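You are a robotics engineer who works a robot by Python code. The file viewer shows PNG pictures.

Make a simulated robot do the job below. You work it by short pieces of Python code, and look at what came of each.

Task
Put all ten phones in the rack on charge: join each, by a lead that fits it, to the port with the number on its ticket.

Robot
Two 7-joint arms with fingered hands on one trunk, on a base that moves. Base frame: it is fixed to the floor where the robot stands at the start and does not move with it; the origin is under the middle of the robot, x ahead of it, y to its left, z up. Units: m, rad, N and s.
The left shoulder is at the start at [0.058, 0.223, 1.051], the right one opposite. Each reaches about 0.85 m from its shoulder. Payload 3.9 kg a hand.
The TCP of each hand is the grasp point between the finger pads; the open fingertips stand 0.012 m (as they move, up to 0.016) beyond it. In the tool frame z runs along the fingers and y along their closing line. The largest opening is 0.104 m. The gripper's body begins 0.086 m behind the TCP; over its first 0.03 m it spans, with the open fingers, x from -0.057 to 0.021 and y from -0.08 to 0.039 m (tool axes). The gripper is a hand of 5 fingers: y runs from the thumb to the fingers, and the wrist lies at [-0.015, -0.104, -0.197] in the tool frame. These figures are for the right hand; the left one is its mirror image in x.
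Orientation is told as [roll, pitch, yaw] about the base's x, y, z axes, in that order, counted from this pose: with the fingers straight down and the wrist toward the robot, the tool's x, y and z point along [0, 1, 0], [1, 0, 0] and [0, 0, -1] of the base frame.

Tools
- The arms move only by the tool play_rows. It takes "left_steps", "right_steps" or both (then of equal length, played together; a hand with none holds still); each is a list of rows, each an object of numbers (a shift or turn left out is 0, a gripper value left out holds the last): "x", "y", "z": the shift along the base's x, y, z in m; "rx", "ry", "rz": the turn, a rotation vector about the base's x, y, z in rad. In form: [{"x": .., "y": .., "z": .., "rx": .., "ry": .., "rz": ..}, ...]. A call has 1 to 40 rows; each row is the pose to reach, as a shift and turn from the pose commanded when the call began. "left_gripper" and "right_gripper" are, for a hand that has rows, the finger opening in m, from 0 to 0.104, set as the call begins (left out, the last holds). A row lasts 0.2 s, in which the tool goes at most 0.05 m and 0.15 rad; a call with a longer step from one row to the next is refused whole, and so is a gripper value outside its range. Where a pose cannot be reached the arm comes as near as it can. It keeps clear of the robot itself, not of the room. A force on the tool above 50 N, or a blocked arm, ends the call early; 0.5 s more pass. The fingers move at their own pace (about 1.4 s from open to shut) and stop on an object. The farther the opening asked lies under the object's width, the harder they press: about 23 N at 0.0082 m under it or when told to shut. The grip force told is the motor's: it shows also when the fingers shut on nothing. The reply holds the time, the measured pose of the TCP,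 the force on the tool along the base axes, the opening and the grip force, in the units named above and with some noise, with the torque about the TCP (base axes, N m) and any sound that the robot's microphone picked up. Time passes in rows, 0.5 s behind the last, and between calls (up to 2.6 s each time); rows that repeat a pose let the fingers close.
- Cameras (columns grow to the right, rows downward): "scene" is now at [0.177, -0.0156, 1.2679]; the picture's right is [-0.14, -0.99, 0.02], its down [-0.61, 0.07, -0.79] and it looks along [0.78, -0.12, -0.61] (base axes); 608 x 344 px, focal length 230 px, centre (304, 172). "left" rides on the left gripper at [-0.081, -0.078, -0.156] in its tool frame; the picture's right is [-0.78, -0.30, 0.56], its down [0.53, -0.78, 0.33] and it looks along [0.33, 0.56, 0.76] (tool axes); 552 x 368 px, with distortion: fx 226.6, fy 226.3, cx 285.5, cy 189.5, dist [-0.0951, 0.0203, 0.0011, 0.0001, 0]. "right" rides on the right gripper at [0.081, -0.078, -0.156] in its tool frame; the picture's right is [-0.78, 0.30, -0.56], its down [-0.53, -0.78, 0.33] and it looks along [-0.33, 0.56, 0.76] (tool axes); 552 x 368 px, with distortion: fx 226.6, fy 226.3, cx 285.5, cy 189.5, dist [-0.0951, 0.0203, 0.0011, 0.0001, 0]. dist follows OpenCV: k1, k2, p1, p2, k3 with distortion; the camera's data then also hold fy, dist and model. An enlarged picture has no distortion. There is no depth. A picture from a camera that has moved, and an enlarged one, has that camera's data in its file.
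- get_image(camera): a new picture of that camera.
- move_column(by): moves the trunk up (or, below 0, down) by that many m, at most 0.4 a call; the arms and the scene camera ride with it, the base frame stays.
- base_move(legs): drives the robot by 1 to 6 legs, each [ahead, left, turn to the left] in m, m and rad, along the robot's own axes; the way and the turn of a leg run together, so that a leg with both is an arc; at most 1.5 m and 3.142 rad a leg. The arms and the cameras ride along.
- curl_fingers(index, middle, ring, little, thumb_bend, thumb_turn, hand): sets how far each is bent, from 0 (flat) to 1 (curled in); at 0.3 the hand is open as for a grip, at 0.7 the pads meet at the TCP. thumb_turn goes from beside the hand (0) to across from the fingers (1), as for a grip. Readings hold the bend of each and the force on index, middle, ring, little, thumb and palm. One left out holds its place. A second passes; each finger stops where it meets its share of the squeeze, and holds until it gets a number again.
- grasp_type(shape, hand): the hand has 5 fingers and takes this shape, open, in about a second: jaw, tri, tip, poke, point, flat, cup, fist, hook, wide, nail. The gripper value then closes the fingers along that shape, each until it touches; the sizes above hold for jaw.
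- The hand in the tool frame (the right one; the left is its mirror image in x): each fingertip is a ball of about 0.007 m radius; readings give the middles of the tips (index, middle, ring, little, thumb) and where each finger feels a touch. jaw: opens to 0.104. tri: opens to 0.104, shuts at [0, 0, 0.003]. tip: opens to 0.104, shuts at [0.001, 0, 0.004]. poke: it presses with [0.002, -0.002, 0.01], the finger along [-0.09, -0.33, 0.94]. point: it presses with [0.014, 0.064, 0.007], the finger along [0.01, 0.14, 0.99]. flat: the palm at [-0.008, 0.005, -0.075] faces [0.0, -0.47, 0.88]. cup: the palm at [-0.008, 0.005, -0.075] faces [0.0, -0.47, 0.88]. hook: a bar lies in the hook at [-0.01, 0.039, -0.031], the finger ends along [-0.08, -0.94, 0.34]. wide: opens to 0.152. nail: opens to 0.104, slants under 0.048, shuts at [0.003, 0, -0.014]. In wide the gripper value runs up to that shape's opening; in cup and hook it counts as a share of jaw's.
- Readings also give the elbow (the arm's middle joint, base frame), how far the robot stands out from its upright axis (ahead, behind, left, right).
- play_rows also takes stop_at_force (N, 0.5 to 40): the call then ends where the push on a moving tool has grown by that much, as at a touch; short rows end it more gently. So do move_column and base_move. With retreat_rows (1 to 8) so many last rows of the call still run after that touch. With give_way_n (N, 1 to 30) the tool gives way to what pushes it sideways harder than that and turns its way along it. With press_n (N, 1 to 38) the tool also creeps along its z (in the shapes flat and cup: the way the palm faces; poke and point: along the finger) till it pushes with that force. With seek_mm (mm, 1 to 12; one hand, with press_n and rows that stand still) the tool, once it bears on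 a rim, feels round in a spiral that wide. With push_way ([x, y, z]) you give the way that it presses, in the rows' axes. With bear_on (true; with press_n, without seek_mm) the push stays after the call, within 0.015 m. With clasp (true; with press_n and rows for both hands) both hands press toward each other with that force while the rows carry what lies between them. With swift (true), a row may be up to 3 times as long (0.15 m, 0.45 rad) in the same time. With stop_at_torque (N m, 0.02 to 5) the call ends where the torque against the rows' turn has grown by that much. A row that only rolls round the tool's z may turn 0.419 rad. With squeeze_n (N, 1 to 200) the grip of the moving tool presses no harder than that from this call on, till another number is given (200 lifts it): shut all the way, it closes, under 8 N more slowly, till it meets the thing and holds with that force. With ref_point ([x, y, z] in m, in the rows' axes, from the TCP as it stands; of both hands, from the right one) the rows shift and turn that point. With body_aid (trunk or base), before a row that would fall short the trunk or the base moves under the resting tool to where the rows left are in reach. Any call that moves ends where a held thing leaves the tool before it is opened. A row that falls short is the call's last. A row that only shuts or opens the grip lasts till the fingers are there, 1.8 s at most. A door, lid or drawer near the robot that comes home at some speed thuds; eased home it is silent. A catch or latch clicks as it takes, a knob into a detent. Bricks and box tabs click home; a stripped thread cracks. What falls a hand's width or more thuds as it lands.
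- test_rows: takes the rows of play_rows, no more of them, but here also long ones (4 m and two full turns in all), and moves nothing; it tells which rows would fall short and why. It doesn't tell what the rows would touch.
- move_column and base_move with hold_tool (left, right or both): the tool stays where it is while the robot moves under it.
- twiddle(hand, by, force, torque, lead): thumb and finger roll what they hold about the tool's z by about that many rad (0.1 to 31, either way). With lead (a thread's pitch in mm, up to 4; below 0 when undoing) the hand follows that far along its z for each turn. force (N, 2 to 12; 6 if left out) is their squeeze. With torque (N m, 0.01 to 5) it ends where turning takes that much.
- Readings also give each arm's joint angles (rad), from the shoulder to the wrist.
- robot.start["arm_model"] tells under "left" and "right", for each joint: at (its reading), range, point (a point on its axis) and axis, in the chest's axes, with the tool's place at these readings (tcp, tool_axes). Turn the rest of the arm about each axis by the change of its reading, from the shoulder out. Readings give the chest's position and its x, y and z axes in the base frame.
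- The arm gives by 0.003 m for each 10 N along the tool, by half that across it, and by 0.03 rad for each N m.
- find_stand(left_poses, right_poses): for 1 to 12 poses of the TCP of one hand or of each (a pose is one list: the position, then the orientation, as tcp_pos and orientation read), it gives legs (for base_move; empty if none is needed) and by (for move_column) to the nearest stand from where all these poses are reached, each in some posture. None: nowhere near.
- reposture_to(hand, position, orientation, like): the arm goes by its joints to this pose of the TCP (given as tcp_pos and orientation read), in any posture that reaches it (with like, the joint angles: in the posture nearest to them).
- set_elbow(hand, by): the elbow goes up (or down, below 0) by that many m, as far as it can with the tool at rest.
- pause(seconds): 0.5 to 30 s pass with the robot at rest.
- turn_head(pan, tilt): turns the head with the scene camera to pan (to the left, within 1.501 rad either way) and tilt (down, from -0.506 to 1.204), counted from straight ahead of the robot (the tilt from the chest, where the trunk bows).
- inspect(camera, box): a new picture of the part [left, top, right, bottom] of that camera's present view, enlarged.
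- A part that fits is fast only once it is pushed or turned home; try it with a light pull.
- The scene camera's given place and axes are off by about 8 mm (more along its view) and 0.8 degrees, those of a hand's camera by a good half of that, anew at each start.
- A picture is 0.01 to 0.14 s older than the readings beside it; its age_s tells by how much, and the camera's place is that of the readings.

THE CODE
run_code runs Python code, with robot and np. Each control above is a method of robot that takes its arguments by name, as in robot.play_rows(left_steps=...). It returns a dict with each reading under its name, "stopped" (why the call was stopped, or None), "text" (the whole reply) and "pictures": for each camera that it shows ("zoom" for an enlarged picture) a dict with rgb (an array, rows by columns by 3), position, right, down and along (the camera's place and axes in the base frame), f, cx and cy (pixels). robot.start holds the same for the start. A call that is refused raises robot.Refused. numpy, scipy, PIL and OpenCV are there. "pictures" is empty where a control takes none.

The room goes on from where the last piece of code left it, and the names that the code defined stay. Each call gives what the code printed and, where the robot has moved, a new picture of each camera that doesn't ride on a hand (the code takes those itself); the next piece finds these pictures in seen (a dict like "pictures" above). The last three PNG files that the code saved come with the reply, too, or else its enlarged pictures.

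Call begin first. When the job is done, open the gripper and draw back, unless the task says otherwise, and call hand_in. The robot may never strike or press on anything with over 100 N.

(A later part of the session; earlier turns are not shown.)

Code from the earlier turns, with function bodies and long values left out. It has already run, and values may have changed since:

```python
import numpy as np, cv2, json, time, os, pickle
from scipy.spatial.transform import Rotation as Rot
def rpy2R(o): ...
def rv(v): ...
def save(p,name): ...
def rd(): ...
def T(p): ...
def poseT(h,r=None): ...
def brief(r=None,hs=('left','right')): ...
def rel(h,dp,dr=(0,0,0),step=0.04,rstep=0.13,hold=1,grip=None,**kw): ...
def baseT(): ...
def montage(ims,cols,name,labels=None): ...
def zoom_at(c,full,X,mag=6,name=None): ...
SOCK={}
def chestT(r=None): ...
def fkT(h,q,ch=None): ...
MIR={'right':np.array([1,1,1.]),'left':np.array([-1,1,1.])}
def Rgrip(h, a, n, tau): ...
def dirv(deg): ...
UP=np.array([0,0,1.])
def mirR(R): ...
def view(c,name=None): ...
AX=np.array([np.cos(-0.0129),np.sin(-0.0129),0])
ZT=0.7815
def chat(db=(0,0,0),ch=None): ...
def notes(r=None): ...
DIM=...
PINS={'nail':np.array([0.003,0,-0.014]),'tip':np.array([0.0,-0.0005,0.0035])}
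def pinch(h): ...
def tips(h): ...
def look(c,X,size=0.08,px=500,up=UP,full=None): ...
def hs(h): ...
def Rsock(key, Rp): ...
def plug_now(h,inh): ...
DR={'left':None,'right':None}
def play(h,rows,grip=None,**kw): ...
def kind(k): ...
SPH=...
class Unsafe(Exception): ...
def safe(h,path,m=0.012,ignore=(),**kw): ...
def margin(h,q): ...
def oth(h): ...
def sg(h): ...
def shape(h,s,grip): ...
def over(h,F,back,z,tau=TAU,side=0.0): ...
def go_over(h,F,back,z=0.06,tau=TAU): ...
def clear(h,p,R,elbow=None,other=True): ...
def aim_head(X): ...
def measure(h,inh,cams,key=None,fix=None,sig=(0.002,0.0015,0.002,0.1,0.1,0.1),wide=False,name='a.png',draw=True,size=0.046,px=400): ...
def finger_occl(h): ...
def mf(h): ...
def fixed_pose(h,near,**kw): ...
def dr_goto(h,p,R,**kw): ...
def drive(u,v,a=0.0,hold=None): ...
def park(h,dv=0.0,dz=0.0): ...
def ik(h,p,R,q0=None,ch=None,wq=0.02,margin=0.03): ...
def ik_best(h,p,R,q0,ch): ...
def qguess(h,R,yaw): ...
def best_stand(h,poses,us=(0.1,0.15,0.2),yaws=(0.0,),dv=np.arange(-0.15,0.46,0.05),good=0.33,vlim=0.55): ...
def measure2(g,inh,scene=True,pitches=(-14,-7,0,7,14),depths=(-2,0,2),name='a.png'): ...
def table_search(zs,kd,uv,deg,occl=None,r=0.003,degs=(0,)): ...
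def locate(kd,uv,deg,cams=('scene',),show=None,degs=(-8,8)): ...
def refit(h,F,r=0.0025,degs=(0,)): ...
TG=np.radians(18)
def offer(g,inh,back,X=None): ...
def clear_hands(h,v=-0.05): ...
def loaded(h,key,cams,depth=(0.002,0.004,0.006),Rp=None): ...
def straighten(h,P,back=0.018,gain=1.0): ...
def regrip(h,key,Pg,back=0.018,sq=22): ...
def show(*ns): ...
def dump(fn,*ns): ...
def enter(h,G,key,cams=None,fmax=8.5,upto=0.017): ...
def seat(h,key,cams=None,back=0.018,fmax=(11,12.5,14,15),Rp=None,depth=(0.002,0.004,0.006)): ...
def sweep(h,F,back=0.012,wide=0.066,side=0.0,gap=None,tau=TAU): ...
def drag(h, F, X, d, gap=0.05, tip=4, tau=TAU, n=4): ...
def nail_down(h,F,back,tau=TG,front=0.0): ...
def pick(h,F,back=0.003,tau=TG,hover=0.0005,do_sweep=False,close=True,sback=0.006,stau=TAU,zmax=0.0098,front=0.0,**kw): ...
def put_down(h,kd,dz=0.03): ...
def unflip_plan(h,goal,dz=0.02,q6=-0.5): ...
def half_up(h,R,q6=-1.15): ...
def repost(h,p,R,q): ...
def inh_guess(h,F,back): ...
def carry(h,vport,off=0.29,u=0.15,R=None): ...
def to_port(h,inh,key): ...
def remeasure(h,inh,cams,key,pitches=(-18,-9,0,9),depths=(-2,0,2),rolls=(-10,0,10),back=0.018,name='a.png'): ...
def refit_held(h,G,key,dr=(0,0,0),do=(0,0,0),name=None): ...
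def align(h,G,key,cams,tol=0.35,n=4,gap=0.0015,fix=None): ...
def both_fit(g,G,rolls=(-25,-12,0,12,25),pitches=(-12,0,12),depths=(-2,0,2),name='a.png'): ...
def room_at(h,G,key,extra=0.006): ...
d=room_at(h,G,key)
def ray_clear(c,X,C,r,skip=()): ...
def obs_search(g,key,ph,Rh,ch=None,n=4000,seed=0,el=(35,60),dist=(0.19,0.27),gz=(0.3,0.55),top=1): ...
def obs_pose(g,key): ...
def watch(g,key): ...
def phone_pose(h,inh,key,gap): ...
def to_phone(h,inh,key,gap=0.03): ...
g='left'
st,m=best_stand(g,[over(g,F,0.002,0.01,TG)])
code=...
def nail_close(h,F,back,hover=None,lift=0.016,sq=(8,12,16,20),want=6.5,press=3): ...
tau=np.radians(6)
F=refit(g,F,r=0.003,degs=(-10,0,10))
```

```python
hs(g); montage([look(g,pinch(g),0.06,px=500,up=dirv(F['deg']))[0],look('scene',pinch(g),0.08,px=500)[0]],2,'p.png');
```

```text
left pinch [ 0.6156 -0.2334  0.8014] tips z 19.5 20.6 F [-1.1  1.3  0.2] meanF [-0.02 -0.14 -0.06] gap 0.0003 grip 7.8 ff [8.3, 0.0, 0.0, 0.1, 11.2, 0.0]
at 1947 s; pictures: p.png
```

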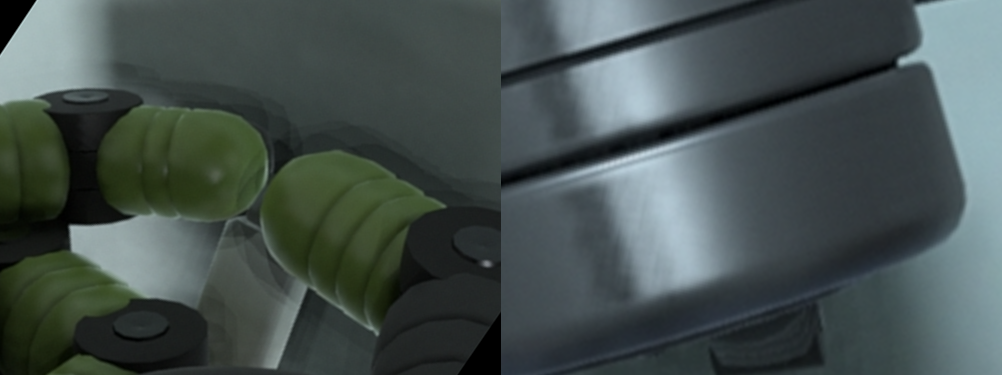

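```python
c=pinch(g); rel(g,-UP*0.013,step=0.004,hold=1); play(g,[{}]*5,grip=0.02,squeeze_n=5); rel(g,UP*0.06,step=0.02,hold=0); park(g,0.1,0.03)
aim_head([0.62,-0.23,0.8]); F=locate('C',(0.616,-0.228),-88,show='a.png',degs=(-15,0,15))
```

```text
C [ 0.6161 -0.2243  0.7847] -105.6 [(72, 84)]
at 1956 s; pictures: scene, a.png
```

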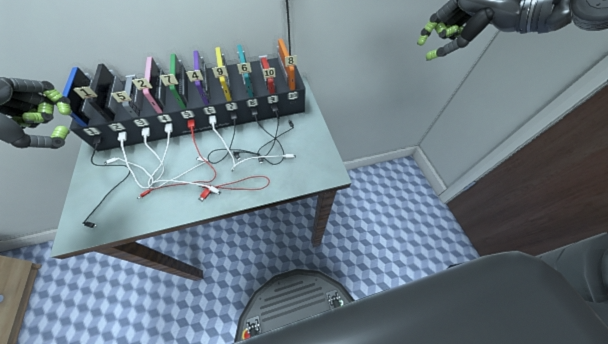

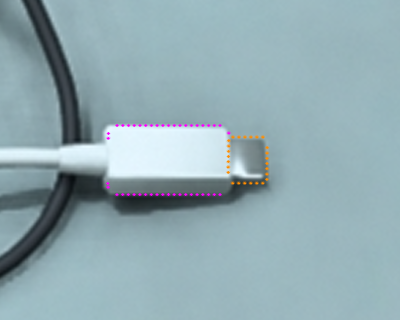

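```python
code='''
def refit(h,F,r=0.002,degs=(0,),maxd=0.0045):
    G=table_search([zoom_at(h,view(h),F['o'],5)],F['kd'],F['o'][:2],F['deg'],finger_occl(h),r,degs); i,n=G['inl'][0]; ok=i>0.62*n and np.linalg.norm(G['o']-F['o'])<maxd
    print('refit',G['deg'],G['inl'],'moved',((G['o']-F['o'])*1000).round(1),'' if ok else 'IGNORED'); return G if ok else dict(F,zs=G['zs'])
'''
open('/workdir/runs/start0/lib64.py','w').write(code); exec(code)
F,inh=pick(g,F,back=0.004,tau=tau,hover=None)
```

```text
refit -103.3 [(61, 75)] moved [-1.9 -1.3 -0.1] 
goto left err [-0.   0.  -3.1] [-0.001 -0.002  0.001] 
line up [2.3 0.7 0. ] [(56, 68)] -104.0
nails down, tips z 5.3 7.7 [[-0.0021, 0.0163, -0.0074], None, None, None, None]
pressed [0.2 0.4 2.4] tips z 6.7 6.2
closed 0.0092 [5.8, 3.9] [[-4.1, 7.5, -11.6], [-2.3, -5.3, -14.8]] [ 0.7 -0.1  2.9]
lifted 12 0.0072 [6.6, 6.6] [[-2.1, 5.0, -11.9], [-1.9, -6.6, -13.2]] [[-3.0, 10.0, -14.3], [-2.6, -11.5, -14.6]]
at 1970 s; pictures: scene, p.png
```

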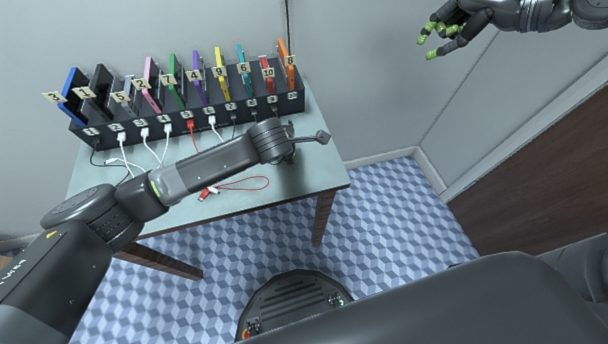

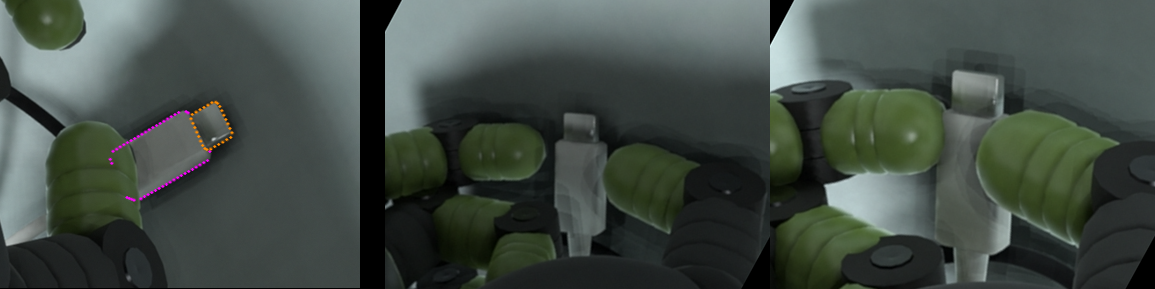

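```python
G=offer(g,inh,0.018,X=[0.625,-0.135,0.935]); brief()
```

```text
fix left [ 0.9 -0.   0.8  0.1 -0.9  0.1] n 5 worst 0.05
  fix right [-0.3 -1.6 -0.2  1.   0.4 -0.7] n 5 worst 0.04
plug shift [-1.3 -0.9 -1.7] [ 4.1 15.6 -1.5] [(26, 40), (25, 43), (52, 59)] giver pinch [-4.8  1.4  6.8]
left p [ 0.6208 -0.1417  0.9316] rpy [-1.683  1.059 -0.006] F [0.3 0.2 0.1] gap 0.0069 grip 7.8 q [0.501, 0.377, -0.503, 1.953, 1.042, -1.115, 2.129]
right p [ 0.6082 -0.1806  0.9245] rpy [2.193 1.047 0.002] F [-0.2  0.5  0.1] gap 0.0251 grip 0.2 q [0.187, 0.648, -0.518, 2.19, 0.586, -0.602, 2.768]
at 1983 s; pictures: scene, a.png
```

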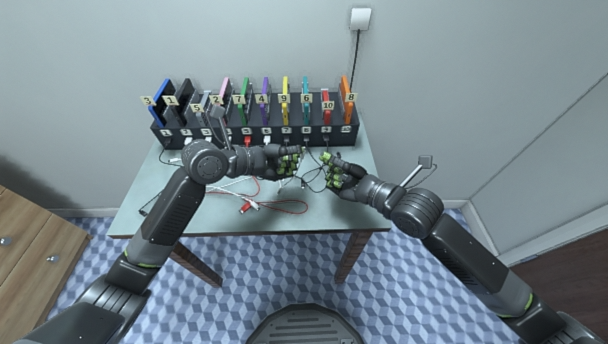

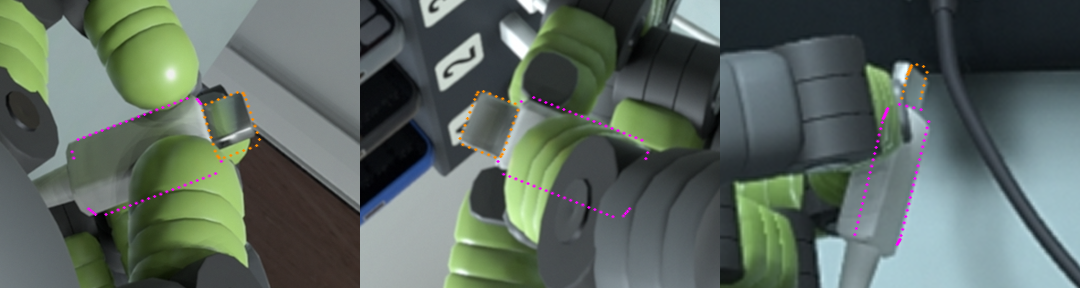

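```python
H=both_fit(g,G,rolls=(-10,0,10),pitches=(-4,3),depths=(0,1.5,3))
```

```text
fix left [ 0.9 -0.   0.8  0.1 -0.9  0.1] n 5 worst 0.05
  fix right [-0.3 -1.6 -0.2  1.   0.4 -0.6] n 5 worst 0.04
shift [-0.1  0.2  0.7] [-21.5   1.4   1.8] [(30, 42), (33, 44), (53, 56)]
left [array([-5. ,  8.6,  9.2]), array([ -5.7, -12.2,   3.6])]
right [array([ -4.3,  33.9, -39.5]), array([ -4.7,  -5.2, -53. ])]
at 1983 s; pictures: a.png
```

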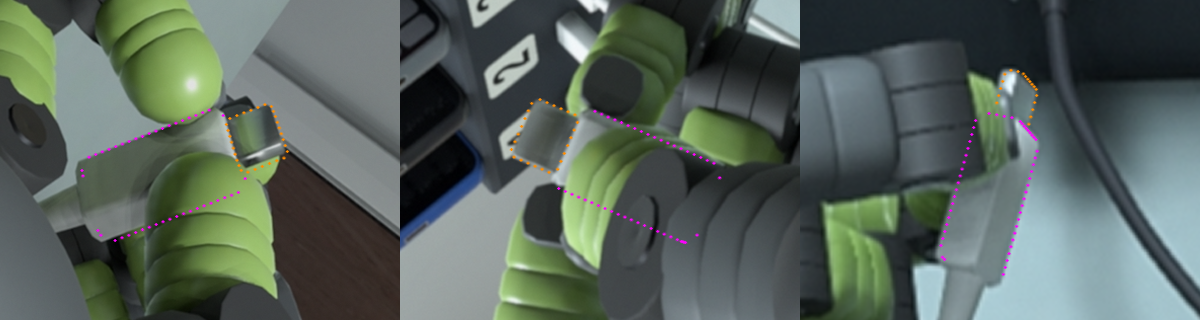

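```python
code='''
def fine(h,p,R,shp,half,elbow=None):
    nail=shp=='nail'; c=PINS[shp]; P=[]
    for s in(1,-1):
        t=np.array([c[0],s*half,c[2]]); d=np.array([0,s*0.97,-0.25]) if nail else np.array([0,s*0.62,-0.78]); k=t+d*0.024; e=np.array([c[0],s*0.045,-0.05])
        P+=[np.r_[t+(k-t)*a,0.0075+0.0012*a] for a in(0,.25,.5,.75,1)]+[np.r_[k+(e-k)*a,0.0115] for a in(.15,.4,.7,1)]
    P+=[[-0.008,-0.002,-0.058,0.008],[-0.025,-0.005,-0.065,0.008],[-0.037,-0.006,-0.07,0.008],[-0.012,0.02,-0.036,0.01]]
    S=np.vstack([np.array(P),SPH[1:]]); C=p+(S[:,:3]*MIR[h])@R.T; r=S[:,3]
    if elbow is not None: w=C[-3]; C=np.vstack([C]+[w+(elbow-w)*s for s in(.2,.4,.6,.8,1)]); r=np.r_[r,[.045]*4,.055]
    return C,r
def gapof(A,Bb):
    D=np.linalg.norm(A[0][:,None]-Bb[0],axis=2)-A[1][:,None]-Bb[1]; i,j=np.unravel_index(D.argmin(),D.shape); return round(float(D.min()),4),int(i),int(j)
TX=42
def cross_pose(r,o,Rp,back,off=0.0,tau=None,ang=52):
    n=Rp[:,1]*sg(r); R=Rgrip(r,Rp[:,0],n,np.radians(TX if tau is None else tau)); a=np.radians(ang)
    return o-back*Rp[:,0]+off*(n*np.cos(a)-Rp[:,0]*np.sin(a))-R@(PINS['tip']*MIR[r]),R
'''
open('/workdir/runs/start0/lib65.py','w').write(code); exec(code)
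I3=np.eye(3); r='right'; g='left'
for tg in(0,8,20):
  Rg=Rgrip(g,I3[0],I3[2],np.radians(tg)); pg=np.array([-0.004,0,0.005])-Rg@(PINS['nail']*MIR[g]); A=fine(g,pg,Rg,'nail',0.0108)
  for tr in(36,42,50):
    print(tg,tr,[gapof(A,fine(r,*cross_pose(r,np.zeros(3),I3,0.0155,off,tr),'tip',0.015)) for off in(0,0.008,0.016,0.03)],gapof(A,fine(r,*cross_pose(r,np.zeros(3),I3,0.0155,0,tr),'tip',0.009)))
```

```text
0 36 [(0.0034, 0, 9), (0.006, 9, 9), (0.0109, 9, 9), (0.0202, 14, 9)] (0.0012, 0, 9)
0 42 [(0.0034, 0, 9), (0.006, 9, 9), (0.0109, 9, 9), (0.0202, 14, 9)] (0.0012, 0, 9)
0 50 [(0.0034, 0, 9), (0.006, 9, 9), (0.0109, 9, 9), (0.0202, 14, 9)] (0.0012, 0, 9)
8 36 [(0.0034, 0, 9), (0.006, 9, 9), (0.0106, 22, 14), (0.0178, 22, 14)] (0.0012, 0, 9)
8 42 [(0.0034, 0, 9), (0.006, 9, 9), (0.0108, 10, 9), (0.0188, 20, 14)] (0.0012, 0, 9)
8 50 [(0.0033, 19, 15), (0.0057, 19, 14), (0.0099, 19, 14), (0.0173, 20, 14)] (0.0012, 0, 9)
20 36 [(-0.0029, 22, 16), (-0.0001, 22, 15), (0.0032, 22, 14), (0.0094, 22, 14)] (-0.0027, 22, 16)
20 42 [(-0.0002, 18, 14), (0.0031, 22, 15), (0.0055, 22, 14), (0.0115, 22, 14)] (0.0012, 0, 9)
20 50 [(-0.0017, 18, 14), (0.0012, 19, 14), (0.0039, 19, 14), (0.0111, 20, 14)] (0.0012, 0, 9)
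at 1983 s; pictures: none, as the robot has not moved
```

```python
b=baseT(); res=[]
def xframe(g,yaw,pit,roll):
    s=sg(g); return rv([0,0,np.radians(-s*yaw)])@rv([0,-np.radians(pit),0])@rv([np.radians(-s*roll),0,0])
qs=np.array([0.7,0.4,-0.7,1.9,0.6,-1.3,2.4])
for ub in(0.15,):
 for dvx in(-0.05,0,0.05):
  for u,z in((0.63,0.93),(0.66,0.92)):
   for yaw in(-15,0,15,30):
    for pit in(0,15,30):
     for roll in(20,40,60):
      Rp=xframe(g,yaw,pit,roll); o=np.array([u,b[1]+dvx,z]); ch=chat((ub-b[0],0,0))
      Rg=Rgrip(g,Rp[:,0],Rp[:,2],np.radians(5)); pg=o+Rp@[-0.004,0,0.005]-Rg@(PINS['nail']*MIR[g]); pr,Rr=cross_pose(r,o,Rp,0.0155); pr2,_=cross_pose(r,o,Rp,0.0155,0.04)
      qg,eg=ik_best(g,pg,Rg,qs,ch); mg=margin(g,qg).min()-50*eg
      if mg<0.2: continue
      qr,er=ik_best(r,pr,Rr,qs,ch); qr2,er2=ik_best(r,pr2,Rr,qr,ch); mr=min(margin(r,qr).min()-50*er,margin(r,qr2).min()-50*er2)
      res.append((round(min(mg,mr),2),dvx,u,z,yaw,pit,roll,round(mg,2),round(mr,2),qg.round(1).tolist(),qr.round(1).tolist()))
res.sort(key=lambda t:-t[0])
for t in res[:25]: print(t)
```

```text
(np.float64(0.37), 0.05, 0.66, 0.92, -15, 30, 60, np.float64(0.37), np.float64(0.39), [0.6, 0.3, -0.6, 2.1, 0.4, -1.6, 2.6], [0.4, -0.0, -0.9, 2.0, -0.6, -1.4, 2.6])
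(np.float64(0.33), 0, 0.66, 0.92, 0, 30, 60, np.float64(0.45), np.float64(0.33), [0.8, 0.4, -0.8, 2.0, 0.6, -1.4, 2.6], [0.3, -0.1, -0.8, 2.0, -0.8, -1.6, 2.7])
(np.float64(0.32), 0, 0.63, 0.93, 0, 30, 60, np.float64(0.43), np.float64(0.32), [0.7, 0.4, -0.8, 2.1, 0.6, -1.5, 2.6], [0.3, -0.1, -0.9, 2.1, -0.9, -1.6, 2.6])
(np.float64(0.3), -0.05, 0.66, 0.92, 0, 30, 60, np.float64(0.45), np.float64(0.3), [0.8, 0.2, -0.8, 1.9, 0.5, -1.5, 2.6], [0.3, 0.0, -0.7, 2.1, -0.7, -1.5, 2.6])
(np.float64(0.28), 0, 0.66, 0.92, -15, 30, 60, np.float64(0.33), np.float64(0.28), [0.6, 0.1, -0.7, 2.0, 0.2, -1.7, 2.6], [0.4, 0.1, -0.8, 2.1, -0.5, -1.4, 2.6])
(np.float64(0.28), 0.05, 0.63, 0.93, -15, 30, 60, np.float64(0.28), np.float64(0.3), [0.6, 0.3, -0.6, 2.2, 0.4, -1.7, 2.6], [0.4, 0.0, -0.9, 2.1, -0.6, -1.5, 2.6])
(np.float64(0.26), -0.05, 0.66, 0.92, 15, 30, 40, np.float64(0.41), np.float64(0.26), [1.1, 0.3, -1.1, 1.8, 0.6, -1.6, 2.6], [0.1, -0.1, -0.6, 2.1, -0.8, -1.3, 2.7])
(np.float64(0.24), 0.05, 0.66, 0.92, 0, 30, 40, np.float64(0.24), np.float64(0.26), [0.9, 0.4, -0.9, 2.0, 0.5, -1.8, 2.7], [0.2, -0.1, -0.7, 2.0, -0.6, -1.3, 2.7])
(np.float64(0.23), -0.05, 0.66, 0.92, 15, 15, 40, np.float64(0.38), np.float64(0.23), [1.3, 0.3, -1.3, 1.6, 1.0, -1.6, 2.6], [0.3, -0.2, -0.6, 2.1, -0.5, -1.7, 2.7])
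(np.float64(0.23), -0.05, 0.66, 0.92, 15, 30, 60, np.float64(0.51), np.float64(0.23), [1.1, 0.5, -1.2, 1.8, 1.0, -1.1, 2.5], [0.3, -0.2, -0.7, 1.9, -1.0, -1.6, 2.7])
(np.float64(0.22), -0.05, 0.63, 0.93, 15, 30, 40, np.float64(0.32), np.float64(0.22), [1.1, 0.3, -1.1, 1.9, 0.6, -1.7, 2.6], [0.1, -0.1, -0.7, 2.2, -0.8, -1.4, 2.7])
(np.float64(0.22), 0.05, 0.66, 0.92, 0, 30, 60, np.float64(0.44), np.float64(0.22), [0.8, 0.6, -0.8, 2.0, 0.8, -1.3, 2.6], [0.4, -0.2, -0.9, 1.8, -0.9, -1.6, 2.7])
(np.float64(0.21), -0.05, 0.63, 0.93, 0, 30, 60, np.float64(0.42), np.float64(0.21), [0.7, 0.2, -0.8, 2.0, 0.5, -1.6, 2.6], [0.2, 0.0, -0.8, 2.2, -0.8, -1.6, 2.6])
(np.float64(0.21), -0.05, 0.63, 0.93, 15, 30, 60, np.float64(0.45), np.float64(0.21), [1.1, 0.5, -1.1, 1.9, 0.9, -1.2, 2.6], [0.2, -0.2, -0.8, 2.0, -1.1, -1.7, 2.7])
(np.float64(0.21), 0.05, 0.63, 0.93, 0, 30, 60, np.float64(0.38), np.float64(0.21), [0.7, 0.6, -0.7, 2.1, 0.7, -1.4, 2.6], [0.3, -0.2, -0.9, 1.9, -0.9, -1.6, 2.7])
(np.float64(0.21), 0.05, 0.66, 0.92, 0, 15, 40, np.float64(0.21), np.float64(0.23), [1.2, 0.5, -1.1, 1.8, 1.0, -1.7, 2.8], [0.4, -0.2, -0.7, 2.0, -0.4, -1.7, 2.7])
(np.float64(0.2), -0.05, 0.66, 0.92, -15, 30, 60, np.float64(0.33), np.float64(0.2), [0.6, 0.0, -0.7, 1.9, 0.1, -1.7, 2.6], [0.3, 0.3, -0.7, 2.2, -0.4, -1.4, 2.6])
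(np.float64(0.2), 0, 0.66, 0.92, -15, 15, 60, np.float64(0.2), np.float64(0.23), [0.8, 0.2, -0.6, 1.9, 0.5, -1.8, 2.7], [0.4, -0.0, -0.7, 2.1, -0.3, -1.7, 2.3])
(np.float64(0.2), 0.05, 0.66, 0.92, -15, 15, 60, np.float64(0.26), np.float64(0.2), [0.8, 0.3, -0.6, 1.9, 0.7, -1.7, 2.7], [0.6, -0.1, -0.8, 2.0, -0.3, -1.8, 2.5])
(np.float64(0.18), -0.05, 0.66, 0.92, 0, 15, 60, np.float64(0.39), np.float64(0.18), [0.9, 0.2, -0.8, 1.8, 0.8, -1.6, 2.6], [0.4, -0.1, -0.6, 2.1, -0.6, -1.8, 2.4])
(np.float64(0.18), 0, 0.63, 0.93, -15, 30, 60, np.float64(0.24), np.float64(0.18), [0.6, 0.1, -0.7, 2.1, 0.2, -1.8, 2.6], [0.3, 0.1, -0.8, 2.2, -0.5, -1.5, 2.6])
(np.float64(0.18), 0, 0.63, 0.93, 15, 30, 40, np.float64(0.37), np.float64(0.18), [1.1, 0.4, -1.1, 2.0, 0.7, -1.6, 2.6], [0.1, -0.2, -0.8, 2.1, -0.9, -1.4, 2.8])
(np.float64(0.17), -0.05, 0.63, 0.93, 15, 15, 40, np.float64(0.29), np.float64(0.17), [1.3, 0.3, -1.3, 1.8, 1.0, -1.7, 2.7], [0.3, -0.2, -0.6, 2.2, -0.6, -1.8, 2.6])
(np.float64(0.17), 0, 0.66, 0.92, 15, 30, 40, np.float64(0.45), np.float64(0.17), [1.1, 0.4, -1.1, 1.9, 0.7, -1.6, 2.6], [0.2, -0.2, -0.7, 2.0, -0.8, -1.4, 2.8])
(np.float64(0.17), 0.05, 0.66, 0.92, 0, 0, 20, np.float64(0.21), np.float64(0.17), [2.0, 0.1, -2.2, 1.5, 1.9, -1.4, 2.8], [0.5, -0.2, -0.5, 2.0, 0.1, -1.7, 2.8])
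at 1983 s; pictures: none, as the robot has not moved
```

```python
res=[]
for dvx in(0,0.04):
  for u,z in((0.66,0.92),):
   for yaw in(-25,-12,0,12):
    for pit in(25,35,45,55):
     for roll in(50,65,80,95):
      Rp=xframe(g,yaw,pit,roll); o=np.array([u,b[1]+dvx,z]); ch=chestT()
      Rg=Rgrip(g,Rp[:,0],Rp[:,2],np.radians(5)); pg=o+Rp@[-0.004,0,0.005]-Rg@(PINS['nail']*MIR[g]); pr,Rr=cross_pose(r,o,Rp,0.0155); pr2,_=cross_pose(r,o,Rp,0.0155,0.04)
      qg,eg=ik_best(g,pg,Rg,qs,ch); mg=margin(g,qg).min()-50*eg
      if mg<0.2: continue
      qr,er=ik_best(r,pr,Rr,qs,ch); qr2,er2=ik_best(r,pr2,Rr,qr,ch); mr=min(margin(r,qr).min()-50*er,margin(r,qr2).min()-50*er2)
      A=fine(g,pg,Rg,'nail',0.0108,fkT(g,qg)[2][3]); Bb=fine(r,pr,Rr,'tip',0.015,fkT(r,qr)[2][3]); big=lambda X:(X[0][X[1]>0.03],X[1][X[1]>0.03])
      res.append((float(round(min(mg,mr),2)),dvx,yaw,pit,roll,float(round(mg,2)),float(round(mr,2)),qg.round(1).tolist(),qr.round(1).tolist(),gapof(big(A),big(Bb))[0],round(float((A[0][:,2]-A[1]).min()),3),(Bb[0][-6]-o).round(2).tolist()))
res.sort(key=lambda t:-t[0])
for t in res[:22]: print(t)
```

```text
(0.45, 0, -25, 35, 95, 0.45, 0.45, [0.4, 0.4, -0.6, 2.0, 0.5, -0.9, 2.6], [0.4, 0.1, -1.1, 1.9, -1.0, -1.5, 2.6], 0.0415, 0.8, [-0.18, 0.02, 0.07])
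(0.45, 0.04, -25, 55, 50, 0.45, 0.45, [0.4, 0.0, -0.7, 2.0, -0.5, -1.6, 2.6], [0.1, 0.0, -0.6, 1.9, -0.5, -0.4, 2.6], 0.0415, 0.779, [-0.16, -0.12, 0.03])
(0.42, 0, -25, 25, 95, 0.44, 0.42, [0.4, 0.3, -0.5, 2.0, 0.6, -1.0, 2.6], [0.4, 0.0, -1.0, 2.0, -0.9, -1.6, 2.3], 0.0415, 0.793, [-0.17, 0.02, 0.1])
(0.42, 0.04, -25, 35, 95, 0.44, 0.42, [0.4, 0.5, -0.6, 2.0, 0.6, -0.8, 2.6], [0.5, 0.0, -1.1, 1.8, -1.0, -1.6, 2.6], 0.0415, 0.817, [-0.18, 0.02, 0.07])
(0.41, 0.04, -25, 35, 80, 0.41, 0.44, [0.4, 0.3, -0.5, 2.1, 0.3, -1.2, 2.6], [0.4, 0.1, -1.0, 1.9, -0.8, -1.4, 2.6], 0.0415, 0.791, [-0.17, -0.02, 0.09])
(0.4, 0, -25, 45, 80, 0.45, 0.4, [0.4, 0.2, -0.6, 2.1, 0.1, -1.1, 2.6], [0.1, 0.0, -0.7, 2.0, -1.0, -0.9, 2.6], 0.0415, 0.783, [-0.18, -0.03, 0.06])
(0.4, 0, -12, 35, 80, 0.44, 0.4, [0.6, 0.5, -0.7, 2.0, 0.6, -1.1, 2.6], [0.4, 0.0, -0.9, 1.9, -1.0, -1.5, 2.6], 0.0415, 0.833, [-0.17, 0.02, 0.09])
(0.4, 0.04, -25, 45, 65, 0.4, 0.43, [0.4, 0.2, -0.6, 2.1, -0.1, -1.4, 2.6], [0.2, 0.0, -0.7, 2.0, -0.8, -0.9, 2.6], 0.0415, 0.784, [-0.17, -0.07, 0.06])
(0.39, 0.04, -25, 25, 80, 0.44, 0.39, [0.4, 0.2, -0.4, 2.1, 0.4, -1.4, 2.6], [0.5, 0.0, -1.0, 2.0, -0.6, -1.6, 2.4], 0.0415, 0.79, [-0.16, -0.02, 0.11])
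(0.38, 0, -12, 45, 50, 0.4, 0.38, [0.5, 0.0, -0.7, 2.0, -0.2, -1.6, 2.4], [0.1, 0.0, -0.6, 2.0, -0.6, -0.8, 2.6], 0.0415, 0.792, [-0.17, -0.08, 0.06])
(0.37, 0, -25, 45, 65, 0.45, 0.37, [0.4, 0.1, -0.7, 2.0, -0.2, -1.5, 2.6], [0.1, 0.1, -0.7, 2.0, -0.7, -0.9, 2.6], 0.0415, 0.782, [-0.17, -0.07, 0.06])
(0.37, 0, -25, 55, 50, 0.37, 0.45, [0.4, -0.0, -0.8, 1.9, -0.6, -1.6, 2.6], [0.1, 0.2, -0.5, 1.9, -0.4, -0.4, 2.6], 0.0415, 0.785, [-0.16, -0.12, 0.03])
(0.35, 0, -25, 35, 80, 0.45, 0.35, [0.4, 0.2, -0.6, 2.1, 0.2, -1.3, 2.6], [0.4, 0.2, -0.9, 2.0, -0.8, -1.4, 2.6], 0.0415, 0.784, [-0.17, -0.02, 0.09])
(0.35, 0, -25, 55, 65, 0.45, 0.35, [0.4, 0.1, -0.7, 2.0, -0.4, -1.3, 2.6], [-0.0, -0.1, -0.5, 1.9, -0.9, -0.5, 2.6], 0.0415, 0.775, [-0.18, -0.08, 0.03])
(0.35, 0, -12, 35, 65, 0.45, 0.35, [0.6, 0.3, -0.7, 2.0, 0.3, -1.5, 2.6], [0.3, 0.0, -0.8, 2.0, -0.8, -1.3, 2.6], 0.0415, 0.815, [-0.17, -0.03, 0.09])
(0.35, 0.04, -25, 25, 95, 0.44, 0.35, [0.4, 0.5, -0.5, 2.0, 0.7, -0.9, 2.6], [0.5, -0.0, -1.0, 1.8, -0.9, -1.6, 2.3], 0.0415, 0.809, [-0.17, 0.02, 0.1])
(0.35, 0.04, -25, 35, 65, 0.41, 0.35, [0.5, 0.1, -0.6, 2.1, 0.1, -1.6, 2.6], [0.4, 0.1, -0.9, 2.0, -0.5, -1.2, 2.6], 0.0415, 0.79, [-0.16, -0.07, 0.09])
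(0.35, 0.04, -12, 25, 65, 0.44, 0.35, [0.6, 0.3, -0.6, 2.0, 0.6, -1.6, 2.6], [0.5, -0.0, -0.9, 2.0, -0.6, -1.6, 2.6], 0.0415, 0.83, [-0.15, -0.03, 0.12])
(0.35, 0.04, -12, 35, 65, 0.43, 0.35, [0.6, 0.4, -0.6, 2.1, 0.4, -1.4, 2.6], [0.3, -0.0, -0.9, 1.9, -0.8, -1.4, 2.6], 0.0415, 0.824, [-0.17, -0.03, 0.09])
(0.34, 0.04, -25, 45, 80, 0.4, 0.34, [0.4, 0.3, -0.6, 2.1, 0.2, -1.1, 2.6], [0.2, -0.0, -0.8, 1.9, -1.1, -1.0, 2.7], 0.0415, 0.791, [-0.18, -0.03, 0.06])
(0.33, 0.04, -12, 45, 50, 0.4, 0.33, [0.6, 0.3, -0.8, 2.1, -0.0, -1.6, 2.6], [0.1, -0.1, -0.7, 2.0, -0.7, -0.8, 2.6], 0.0415, 0.81, [-0.17, -0.08, 0.06])
(0.32, 0, -12, 25, 80, 0.44, 0.32, [0.6, 0.4, -0.6, 2.0, 0.7, -1.2, 2.6], [0.4, -0.1, -0.9, 1.9, -0.9, -1.7, 2.4], 0.0415, 0.831, [-0.16, 0.02, 0.11])
at 1983 s; pictures: none, as the robot has not moved
```

```python
code='''
XF=(-12,35,75)
def xpresent(g,inh,X,via=None):
    Rp=xframe(g,*XF); Rh=Rp@inh['R'].T; p=np.array(X)-Rh@inh['o']
    p0,R0_=poseT(g); up=p0+UP*0.05; up[0]=min(up[0],0.69); path=[(up,R0_)] if p0[2]<0.87 else []
    y=R0_[:,1]*sg(g); d=(np.degrees(np.arctan2(y[1],y[0]))-90+180)%360-180
    if p0[2]<0.95 and abs(y[2])<0.5 and (abs(d)>100): path.append(((up+p)/2+UP*0.02,Rgrip(g,dirv(-sg(g)*85),UP,0.1)))
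    safe(g,path+(via or [])+[(p,Rh)],step=0.02,rstep=0.1,hold=2,m=0.004); DR[g]=None
    if rd()[g+'_finger forces'][0]<2: raise Unsafe('lost the plug')
def fine_now(h):
    t=np.array(rd()[h+'_fingertips']); return fine(h,*poseT(h),rd()[h+'_shape'],(t[0,1]-t[4,1])/2,T(rd()[h+'_elbow']))
def xcheck(r,path):
    A=fine_now(oth(r)); last=poseT(r); q=np.array(rd()[r+'_joint angles']); out=[]; t=np.array(rd()[r+'_fingertips'])
    for p,R in path:
        dr=Rot.from_matrix(R@last[1].T).as_rotvec(); n=int(max(np.linalg.norm(p-last[0])/0.01,np.linalg.norm(dr)/0.1))+1; w=[]
        for i in range(1,n+1):
            a=last[0]+(p-last[0])*i/n; Ra=rv(dr*i/n)@last[1]; q,_,_=ik(r,a,Ra,q,wq=0.01,margin=0.0); w.append(gapof(A,fine(r,a,Ra,rd()[r+'_shape'],(t[0,1]-t[4,1])/2,fkT(r,q)[2][3])))
        out.append(min(w)); last=(p,R)
    return out
def xmeet(g,inh,back,off=0.04):
    r=oth(g); P=plug_now(g,inh); shape(r,'tip',DIM[inh['kd']][2]+0.011); p,R=cross_pose(r,P['o'],P['R'],back,off)
    path=([(p+[-0.02,sg(r)*0.09,0.03],R)] if np.linalg.norm(poseT(r)[0]-p)>0.03 else [])+[(p,R)]
    w=xcheck(r,path); print('hands',w)
    if min(w)[0]<0.008: raise Unsafe('hands too near')
    safe(r,path,ignore=('other',),hold=2); aim_head(P['o'])
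'''
open('/workdir/runs/start0/lib66.py','w').write(code+'\n'+"def xframe(g,yaw,pit,roll):\n    s=sg(g); return rv([0,0,np.radians(-s*yaw)])@rv([0,-np.radians(pit),0])@rv([np.radians(-s*roll),0,0])\n"); exec(code)
gx=-0.0053; Hi=H['inh']; Pc=Hi['o']+Hi['R'][:,0]*gx; Rn=inh['R']@rv([0,np.radians(4),0]); inhn=dict(o=Pc-Rn[:,0]*gx,R=Rn,kd='C')
p0,R0_=poseT(r); safe(r,[(p0+[-0.01,-0.11,0.04],R0_)],ignore=('other',),hold=0)
xpresent(g,inhn,[0.655,baseT()[1]-0.01,0.925]); xmeet(g,inhn,0.0168); brief()
G=measure2(g,Hi,pitches=(-5,5),depths=(-1,1))
```

```text
hands [(0.0874, 14, 9), (0.0242, 20, 12)]
left p [ 0.6554 -0.1356  0.9206] rpy [-1.39   0.925  0.646] F [-0.4  0.3  1.1] gap 0.0061 grip 4.1 q [0.471, 0.237, -0.588, 2.054, 0.349, -1.258, 2.506]
right p [ 0.6014 -0.149   0.9196] rpy [ 1.356  0.213 -1.216] F [-0.6 -0.8 -0.2] gap 0.0177 grip 0.1 q [0.202, 0.051, -0.899, 2.128, -0.981, -1.484, 2.527]
  fix left [ 0.3 -0.6  0.1  0.3  0.4 -0.1] n 5 worst 0.04
  fix right [-0.7  0.5 -0.3  0.7  0.6 -0.3] n 5 worst 0.07
plug shift [ 0.1 -0.2  0.2] [-8.5  0.1 -1.1] [(39, 46), (27, 33), (19, 24)] giver pinch [-4.9 -1.7  5.6]
at 1993 s; pictures: scene, a.png
```

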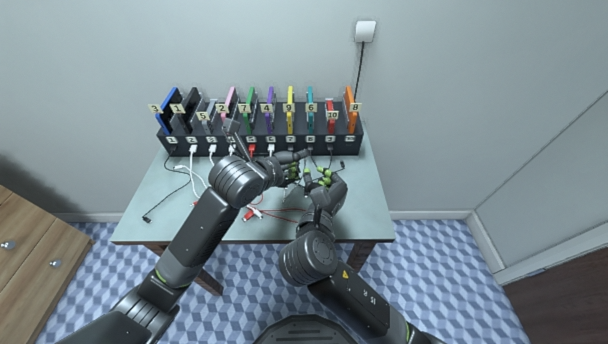

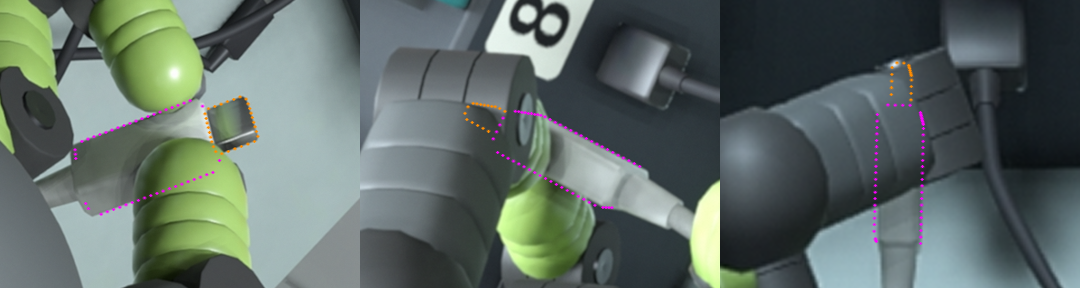

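```python
code='''
def xtake_in(g,G,Rn,back):
    r=oth(g); X=G['o']-G['R'][:,0]*back; o=X+Rn[:,0]*back; f0=mf(r)*0
    p,R=cross_pose(r,o,Rn,back,0.022); p2,_=cross_pose(r,o,Rn,back,0.0); print('hands',xcheck(r,[(p,R),(p2,R)]))
    dr_goto(r,p,R,step=0.01,hold=1); d=p2-DR[r][0]; short=np.zeros(3)
    for k in range(6):
        rel(r,d/6,step=0.004,hold=2); f=mf(r); t=rd().get(r+'_touch')
        if np.linalg.norm(f)>2.2 or rd()['stopped']: short=d*(5-k)/6; print('touch',f.round(1),t,'short by',np.linalg.norm(short).round(4)); break
    print('in place',mf(r).round(1),rd()[g+'_finger forces'][0::4],rd().get(r+'_touch'),notes()); p2=p2-short
    return dict(o=(o-p2)@R,R=R.T@Rn,kd=G['kd']),np.linalg.norm(short)
def three(g,X,name='a.png',size=0.06): montage([look(x,X,size,400)[0] for x in(g,oth(g),'scene')],3,name)
def close_on(r,sq=5):
    play(r,[{}]*7,grip=0.0,squeeze_n=sq); t=np.array(rd()[r+'_fingertips']); c=rd().get(r+'_touch'); off=[None if c is None or c[i] is None else ((np.array(c[i])-t[i])*1000).round(1).tolist() for i in(0,4)]
    print('receiver closed',rd()[r+'_finger_gap'],rd()[r+'_finger forces'][0::4],mf(r).round(1),'contact-centre',off,'giver',rd()[oth(r)+'_finger forces'][0::4],notes()); return off
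'''
open('/workdir/runs/start0/lib67.py','w').write(code); exec(code)
Rn=DR[g][1]@inhn['R']; inh2,short=xtake_in(g,G,Rn,0.0165); three(g,G['o']-G['R'][:,0]*0.012)
```

```text
hands [(0.0127, 20, 14), (0.0029, 19, 14)]
touch [-1.3 -3.3  0. ] [None, None, None, None, [-0.0006, -0.0219, 0.0051]] short by 0.0073
in place [-1.3 -3.3  0. ] [7.1, 6.9] [None, None, None, None, [-0.0006, -0.0219, 0.0051]]
at 1997 s; pictures: scene, a.png
```

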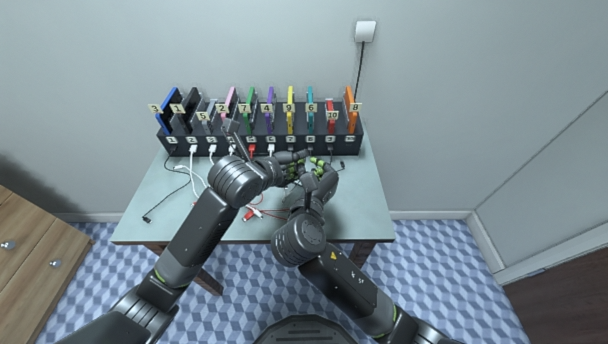

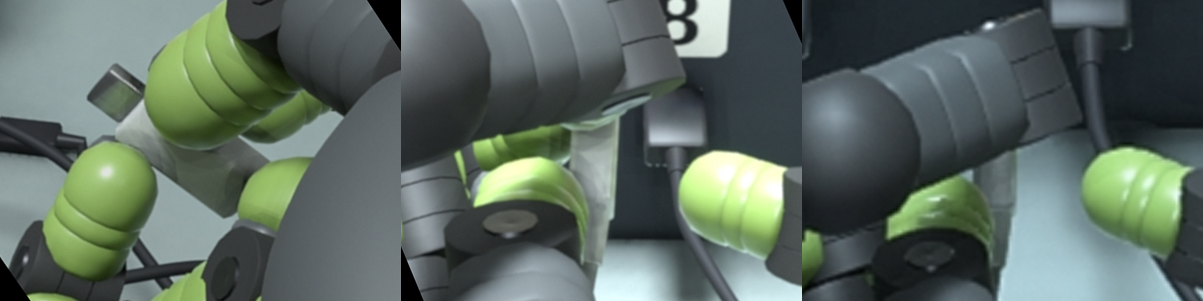

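```python
pr,Rr,_=DR[r]; pg,Rg,_=DR[g]; c=pr+Rr@np.array(rd()[r+'_touch'][4]); print('contact in giver tool',((c-pg)@Rg*MIR[g]*1000).round(1),'in plug',((c-G['o'])@Rn*1000).round(1))
print(rd()[g+'_touch'],rd()[g+'_finger forces'],rd()[g+'_fingertips'],rd()[g+'_bend'])
print([((pr+Rr@np.array(t)-G['o'])@Rn*1000).round(1) for t in rd()[r+'_fingertips'][0::4]])
print('force in plug frame',(mf(r)@Rn).round(1))
rel(r,-Rn[:,2]*0.002,step=0.002,hold=3); print(mf(r).round(1))
save(view(g),'a.png'); save(view(r),'b.png')
```

```text
contact in giver tool [-11.4  -3.6 -35.1] in plug [-21.2  -2.8  25.1]
[[-0.0011, 0.005, -0.0082], [0.0121, -0.0052, -0.0351], None, None, [-0.0025, -0.0073, -0.009]] [7.1, 0.0, 0.0, 0.0, 6.9, 0.1] [[-0.004, 0.01, -0.0136], [0.0088, -0.0015, -0.0581], [0.0248, -0.0049, -0.0648], [0.0368, -0.0061, -0.0696], [-0.0026, -0.0115, -0.0153]] [0.75, 1.0, 1.0, 1.0, 0.5, 1.0]
[array([-20.4,  -5. , -12.8]), array([-22.7,  -4.7,  18.8])]
force in plug frame [-1.6 -1.9 -2.6]
[-1.1 -3.2  0.1]
at 1998 s; pictures: scene, a.png, b.png
```

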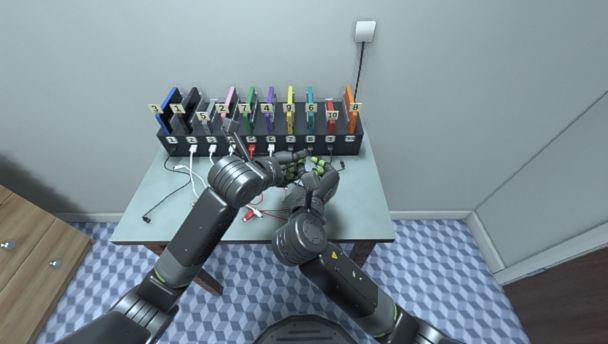

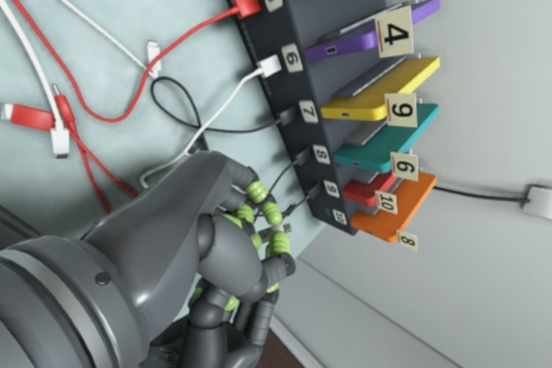

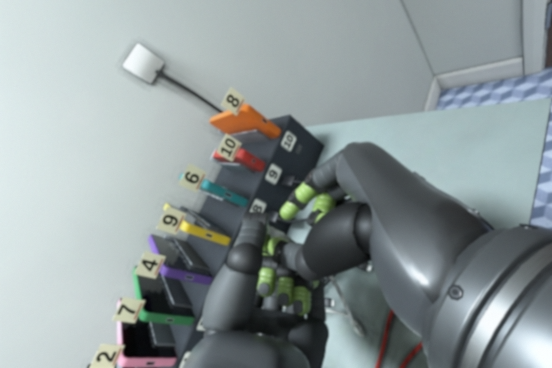

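```python
play(r,[{}]*4,grip=0.012); print(mf(r).round(1)); rel(r,Rn[:,2]*0.0012,step=0.002,hold=3); print(mf(r).round(1),rd().get(r+'_touch'))
def tp(): 
    pr,Rr,_=DR[r]; return [((pr+Rr@np.array(t)-G['o'])@Rn*1000).round(1) for t in rd()[r+'_fingertips'][0::4]]
print(tp())
d=Rn@[0.0052,0.0042,0]
for k in range(3):
    rel(r,d/3,step=0.004,hold=2); print(mf(r).round(1),rd().get(r+'_touch'),rd()[g+'_finger forces'][0::4],notes())
    if np.linalg.norm(mf(r))>2.5 or rd()['stopped']: break
print(tp()); three(g,G['o']-G['R'][:,0]*0.012)
```

```text
[-1.1 -0.1  0.3]
[-0.  -0.8  0.1] [None, None, None, None, [-0.0004, -0.0187, 0.0041]]
Traceback (most recent call last):
  File "code193", line 4, in <module>
    print(tp())
          ~~^^
  File "code193", line 3, in tp
    pr,Rr,_=DR[r]; return [((pr+Rr@np.array(t)-G['o'])@Rn*1000).round(1) for t in rd()[r+'_fingertips'][0::4]]
    ^^^^^^^
TypeError: cannot unpack non-iterable NoneType object
at 2002 s; pictures: scene
```

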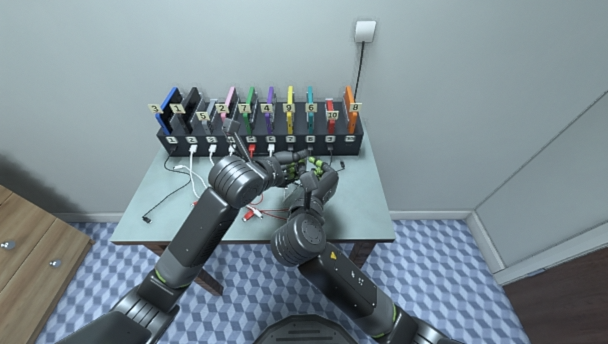

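```python
fixed_pose(r,poseT(r)[0]+[0.1,0.05,-0.05]); print(tp())
a,b=tp(); d=Rn@np.array([-0.0165-(a[0]+b[0])/2000,-(a[1]+b[1])/2000,0.0145-b[2]/1000]); print(d@Rn)
for k in range(3):
    rel(r,d/3,step=0.004,hold=2); print(mf(r).round(1),rd().get(r+'_touch'),rd()[g+'_finger forces'][0::4],notes())
    if np.linalg.norm(mf(r))>2.5 or rd()['stopped']: break
print(tp()); three(g,G['o']-G['R'][:,0]*0.012)
```

```text
fix right [-0.6 -0.   0.1  1.8  0.1 -0.7] n 5 worst 0.07
[array([-21.1,  -3.7,  -9.1]), array([-21.6,  -6.1,  16.1])]
[ 0.0048  0.0049 -0.0016]
[-1.3 -1.4  0.2] [None, None, None, None, [-0.0003, -0.0193, 0.0033]] [8.2, 6.9] 
[-1.7 -2.   0.3] [None, None, None, None, [-0.0007, -0.0194, 0.0022]] [8.5, 6.7] 
[array([-17.9,  -0.4, -10.2]), array([-19. ,  -2.5,  15.7])]
at 2004 s; pictures: scene, a.png
```

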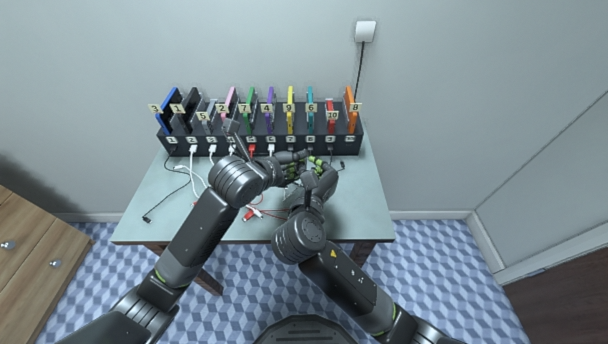

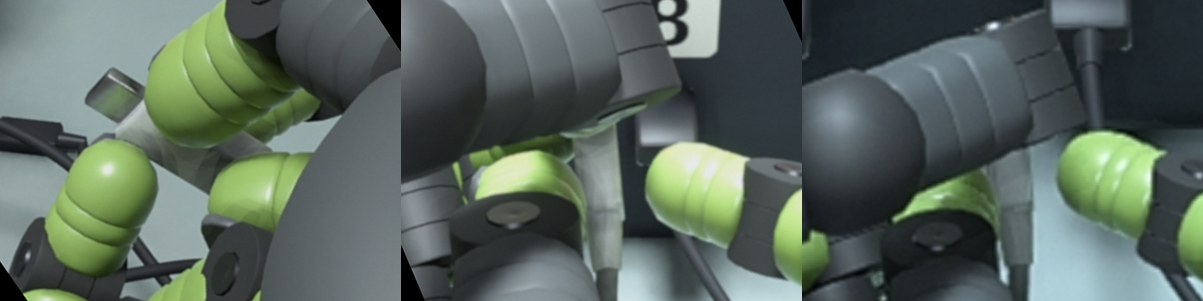

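```python
rel(r,Rn@[0.0,0.0005,-0.003],step=0.0015,hold=2); print(mf(r).round(1),rd().get(r+'_touch'),rd()[g+'_finger forces'][0::4],notes())
rel(r,Rn@[0.0025,0.0008,0.0],step=0.0015,hold=2); print(mf(r).round(1),rd().get(r+'_touch'),rd()[g+'_finger forces'][0::4],notes()); print(tp())
off=close_on(r); print(tp()); three(g,G['o']-G['R'][:,0]*0.012)
```

```text
[-1.2 -0.5  0.4] [None, None, None, None, [-0.0002, -0.0192, 0.0009]] [8.2, 7.7] 
[-0.3  0.2 -0.5] [None, None, None, None, [0.0001, -0.0177, -0.0003]] [8.2, 8.0] 
[array([-15.4,   0.9, -13.2]), array([-16.2,  -1.1,  12.6])]
receiver closed 0.0031 [4.8, 4.7] [-0.4 -0.2  0.1] contact-centre [[-0.7, -5.4, 2.8], [1.5, 4.7, -1.8]] giver [8.0, 7.8] 
[array([-15.3,  -1. ,  -8.3]), array([-16.2,  -1.4,  10.4])]
at 2008 s; pictures: scene, a.png
```

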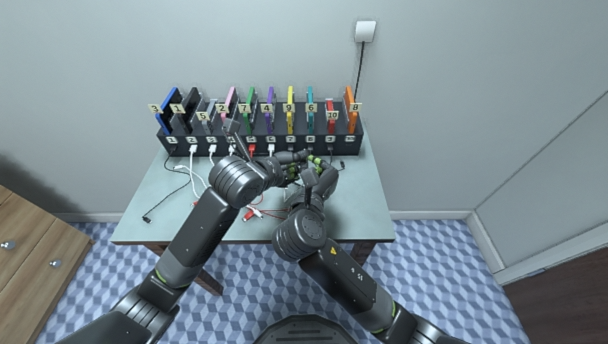

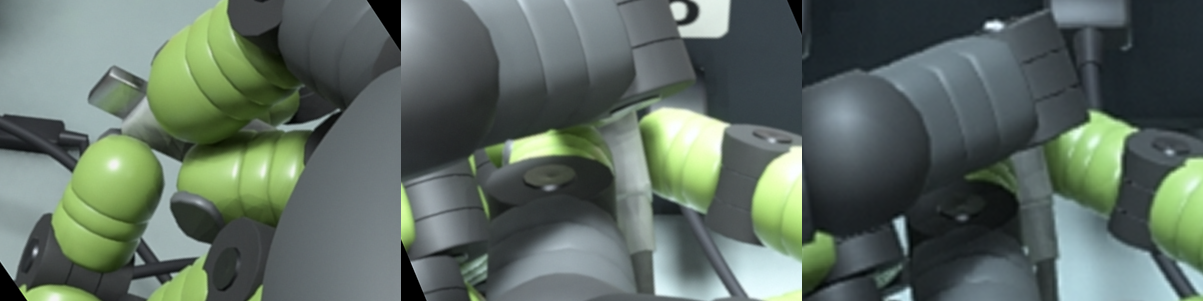

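```python
code='''
def xlet_go(g,Rn,kd,sq=(10,15,20)):
    r=oth(g); play(r,[{}]*3,squeeze_n=7); play(g,[{}]*4,grip=DIM[kd][1]+0.009,squeeze_n=5); rel(g,Rn[:,2]*0.012+Rn[:,0]*0.008,step=0.005,hold=0); rel(g,Rn[:,2]*0.07+Rn[:,0]*0.01,step=0.025,hold=0)
    for s in sq: play(r,[{}]*4,squeeze_n=s)
    t=np.array(rd()[r+'_fingertips']); c=rd().get(r+'_touch')
    print('held',rd()[r+'_finger_gap'],rd()[r+'_finger forces'][0::4],'contact-centre',[None if c is None or c[i] is None else ((np.array(c[i])-t[i])*1000).round(1).tolist() for i in(0,4)],(t[0::4]*1000).round(1).tolist(),notes())
    if rd()[r+'_finger forces'][0]<3: raise Unsafe('lost the plug')
'''
open('/workdir/runs/start0/lib68.py','w').write(code); exec(code)
xlet_go(g,Rn,'C'); h=r; inh=inh2; X=pinch(h)
three(g,X,size=0.07)
p,R=phone_pose(h,inh,'s8',0.0); b=baseT()
for dv in(0,0.05,0.1,0.15,0.2,0.29):
    q,e=ik_best(h,p,R,np.array([0.8,0.2,-0.8,1.6,0,-1.6,2.5]),chat((0,SOCK['s8'][1]+dv-b[1],0))); print(dv,q.round(2),round(e,4),margin(h,q).min().round(2))
print({k:(round(v[0],3),v[1]) for k,v in clear(h,p+AX*0.01,R,other=False).items() if v[0]<0.06})
```

```text
held 0.0015 [18.2, 18.4] contact-centre [[-0.4, -3.7, 1.0], [0.3, 4.7, 0.4]] [[1.5, 6.2, 3.5], [0.3, -9.0, 1.8]] 
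0 [ 0.95 -0.28 -0.79  1.2  -0.55 -1.98  2.33] 0.0002 0.03
0.05 [ 0.81 -0.26 -0.61  1.37 -0.74 -1.91  2.14] 0.0002 0.09
0.1 [ 0.74 -0.21 -0.5   1.5  -0.79 -1.86  2.01] 0.0002 0.15
0.15 [ 0.69 -0.15 -0.41  1.6  -0.79 -1.81  1.91] 0.0002 0.2
0.2 [ 0.65 -0.1  -0.31  1.68 -0.77 -1.75  1.82] 0.0001 0.25
0.29 [ 1.21  0.72 -1.25  1.75  0.33 -1.83  2.64] 0.0002 0.18
{'rack': (0.035, 1), 'phones': (0.011, 1), 'tickets': (0.019, 1)}
at 2016 s; pictures: scene, a.png
```

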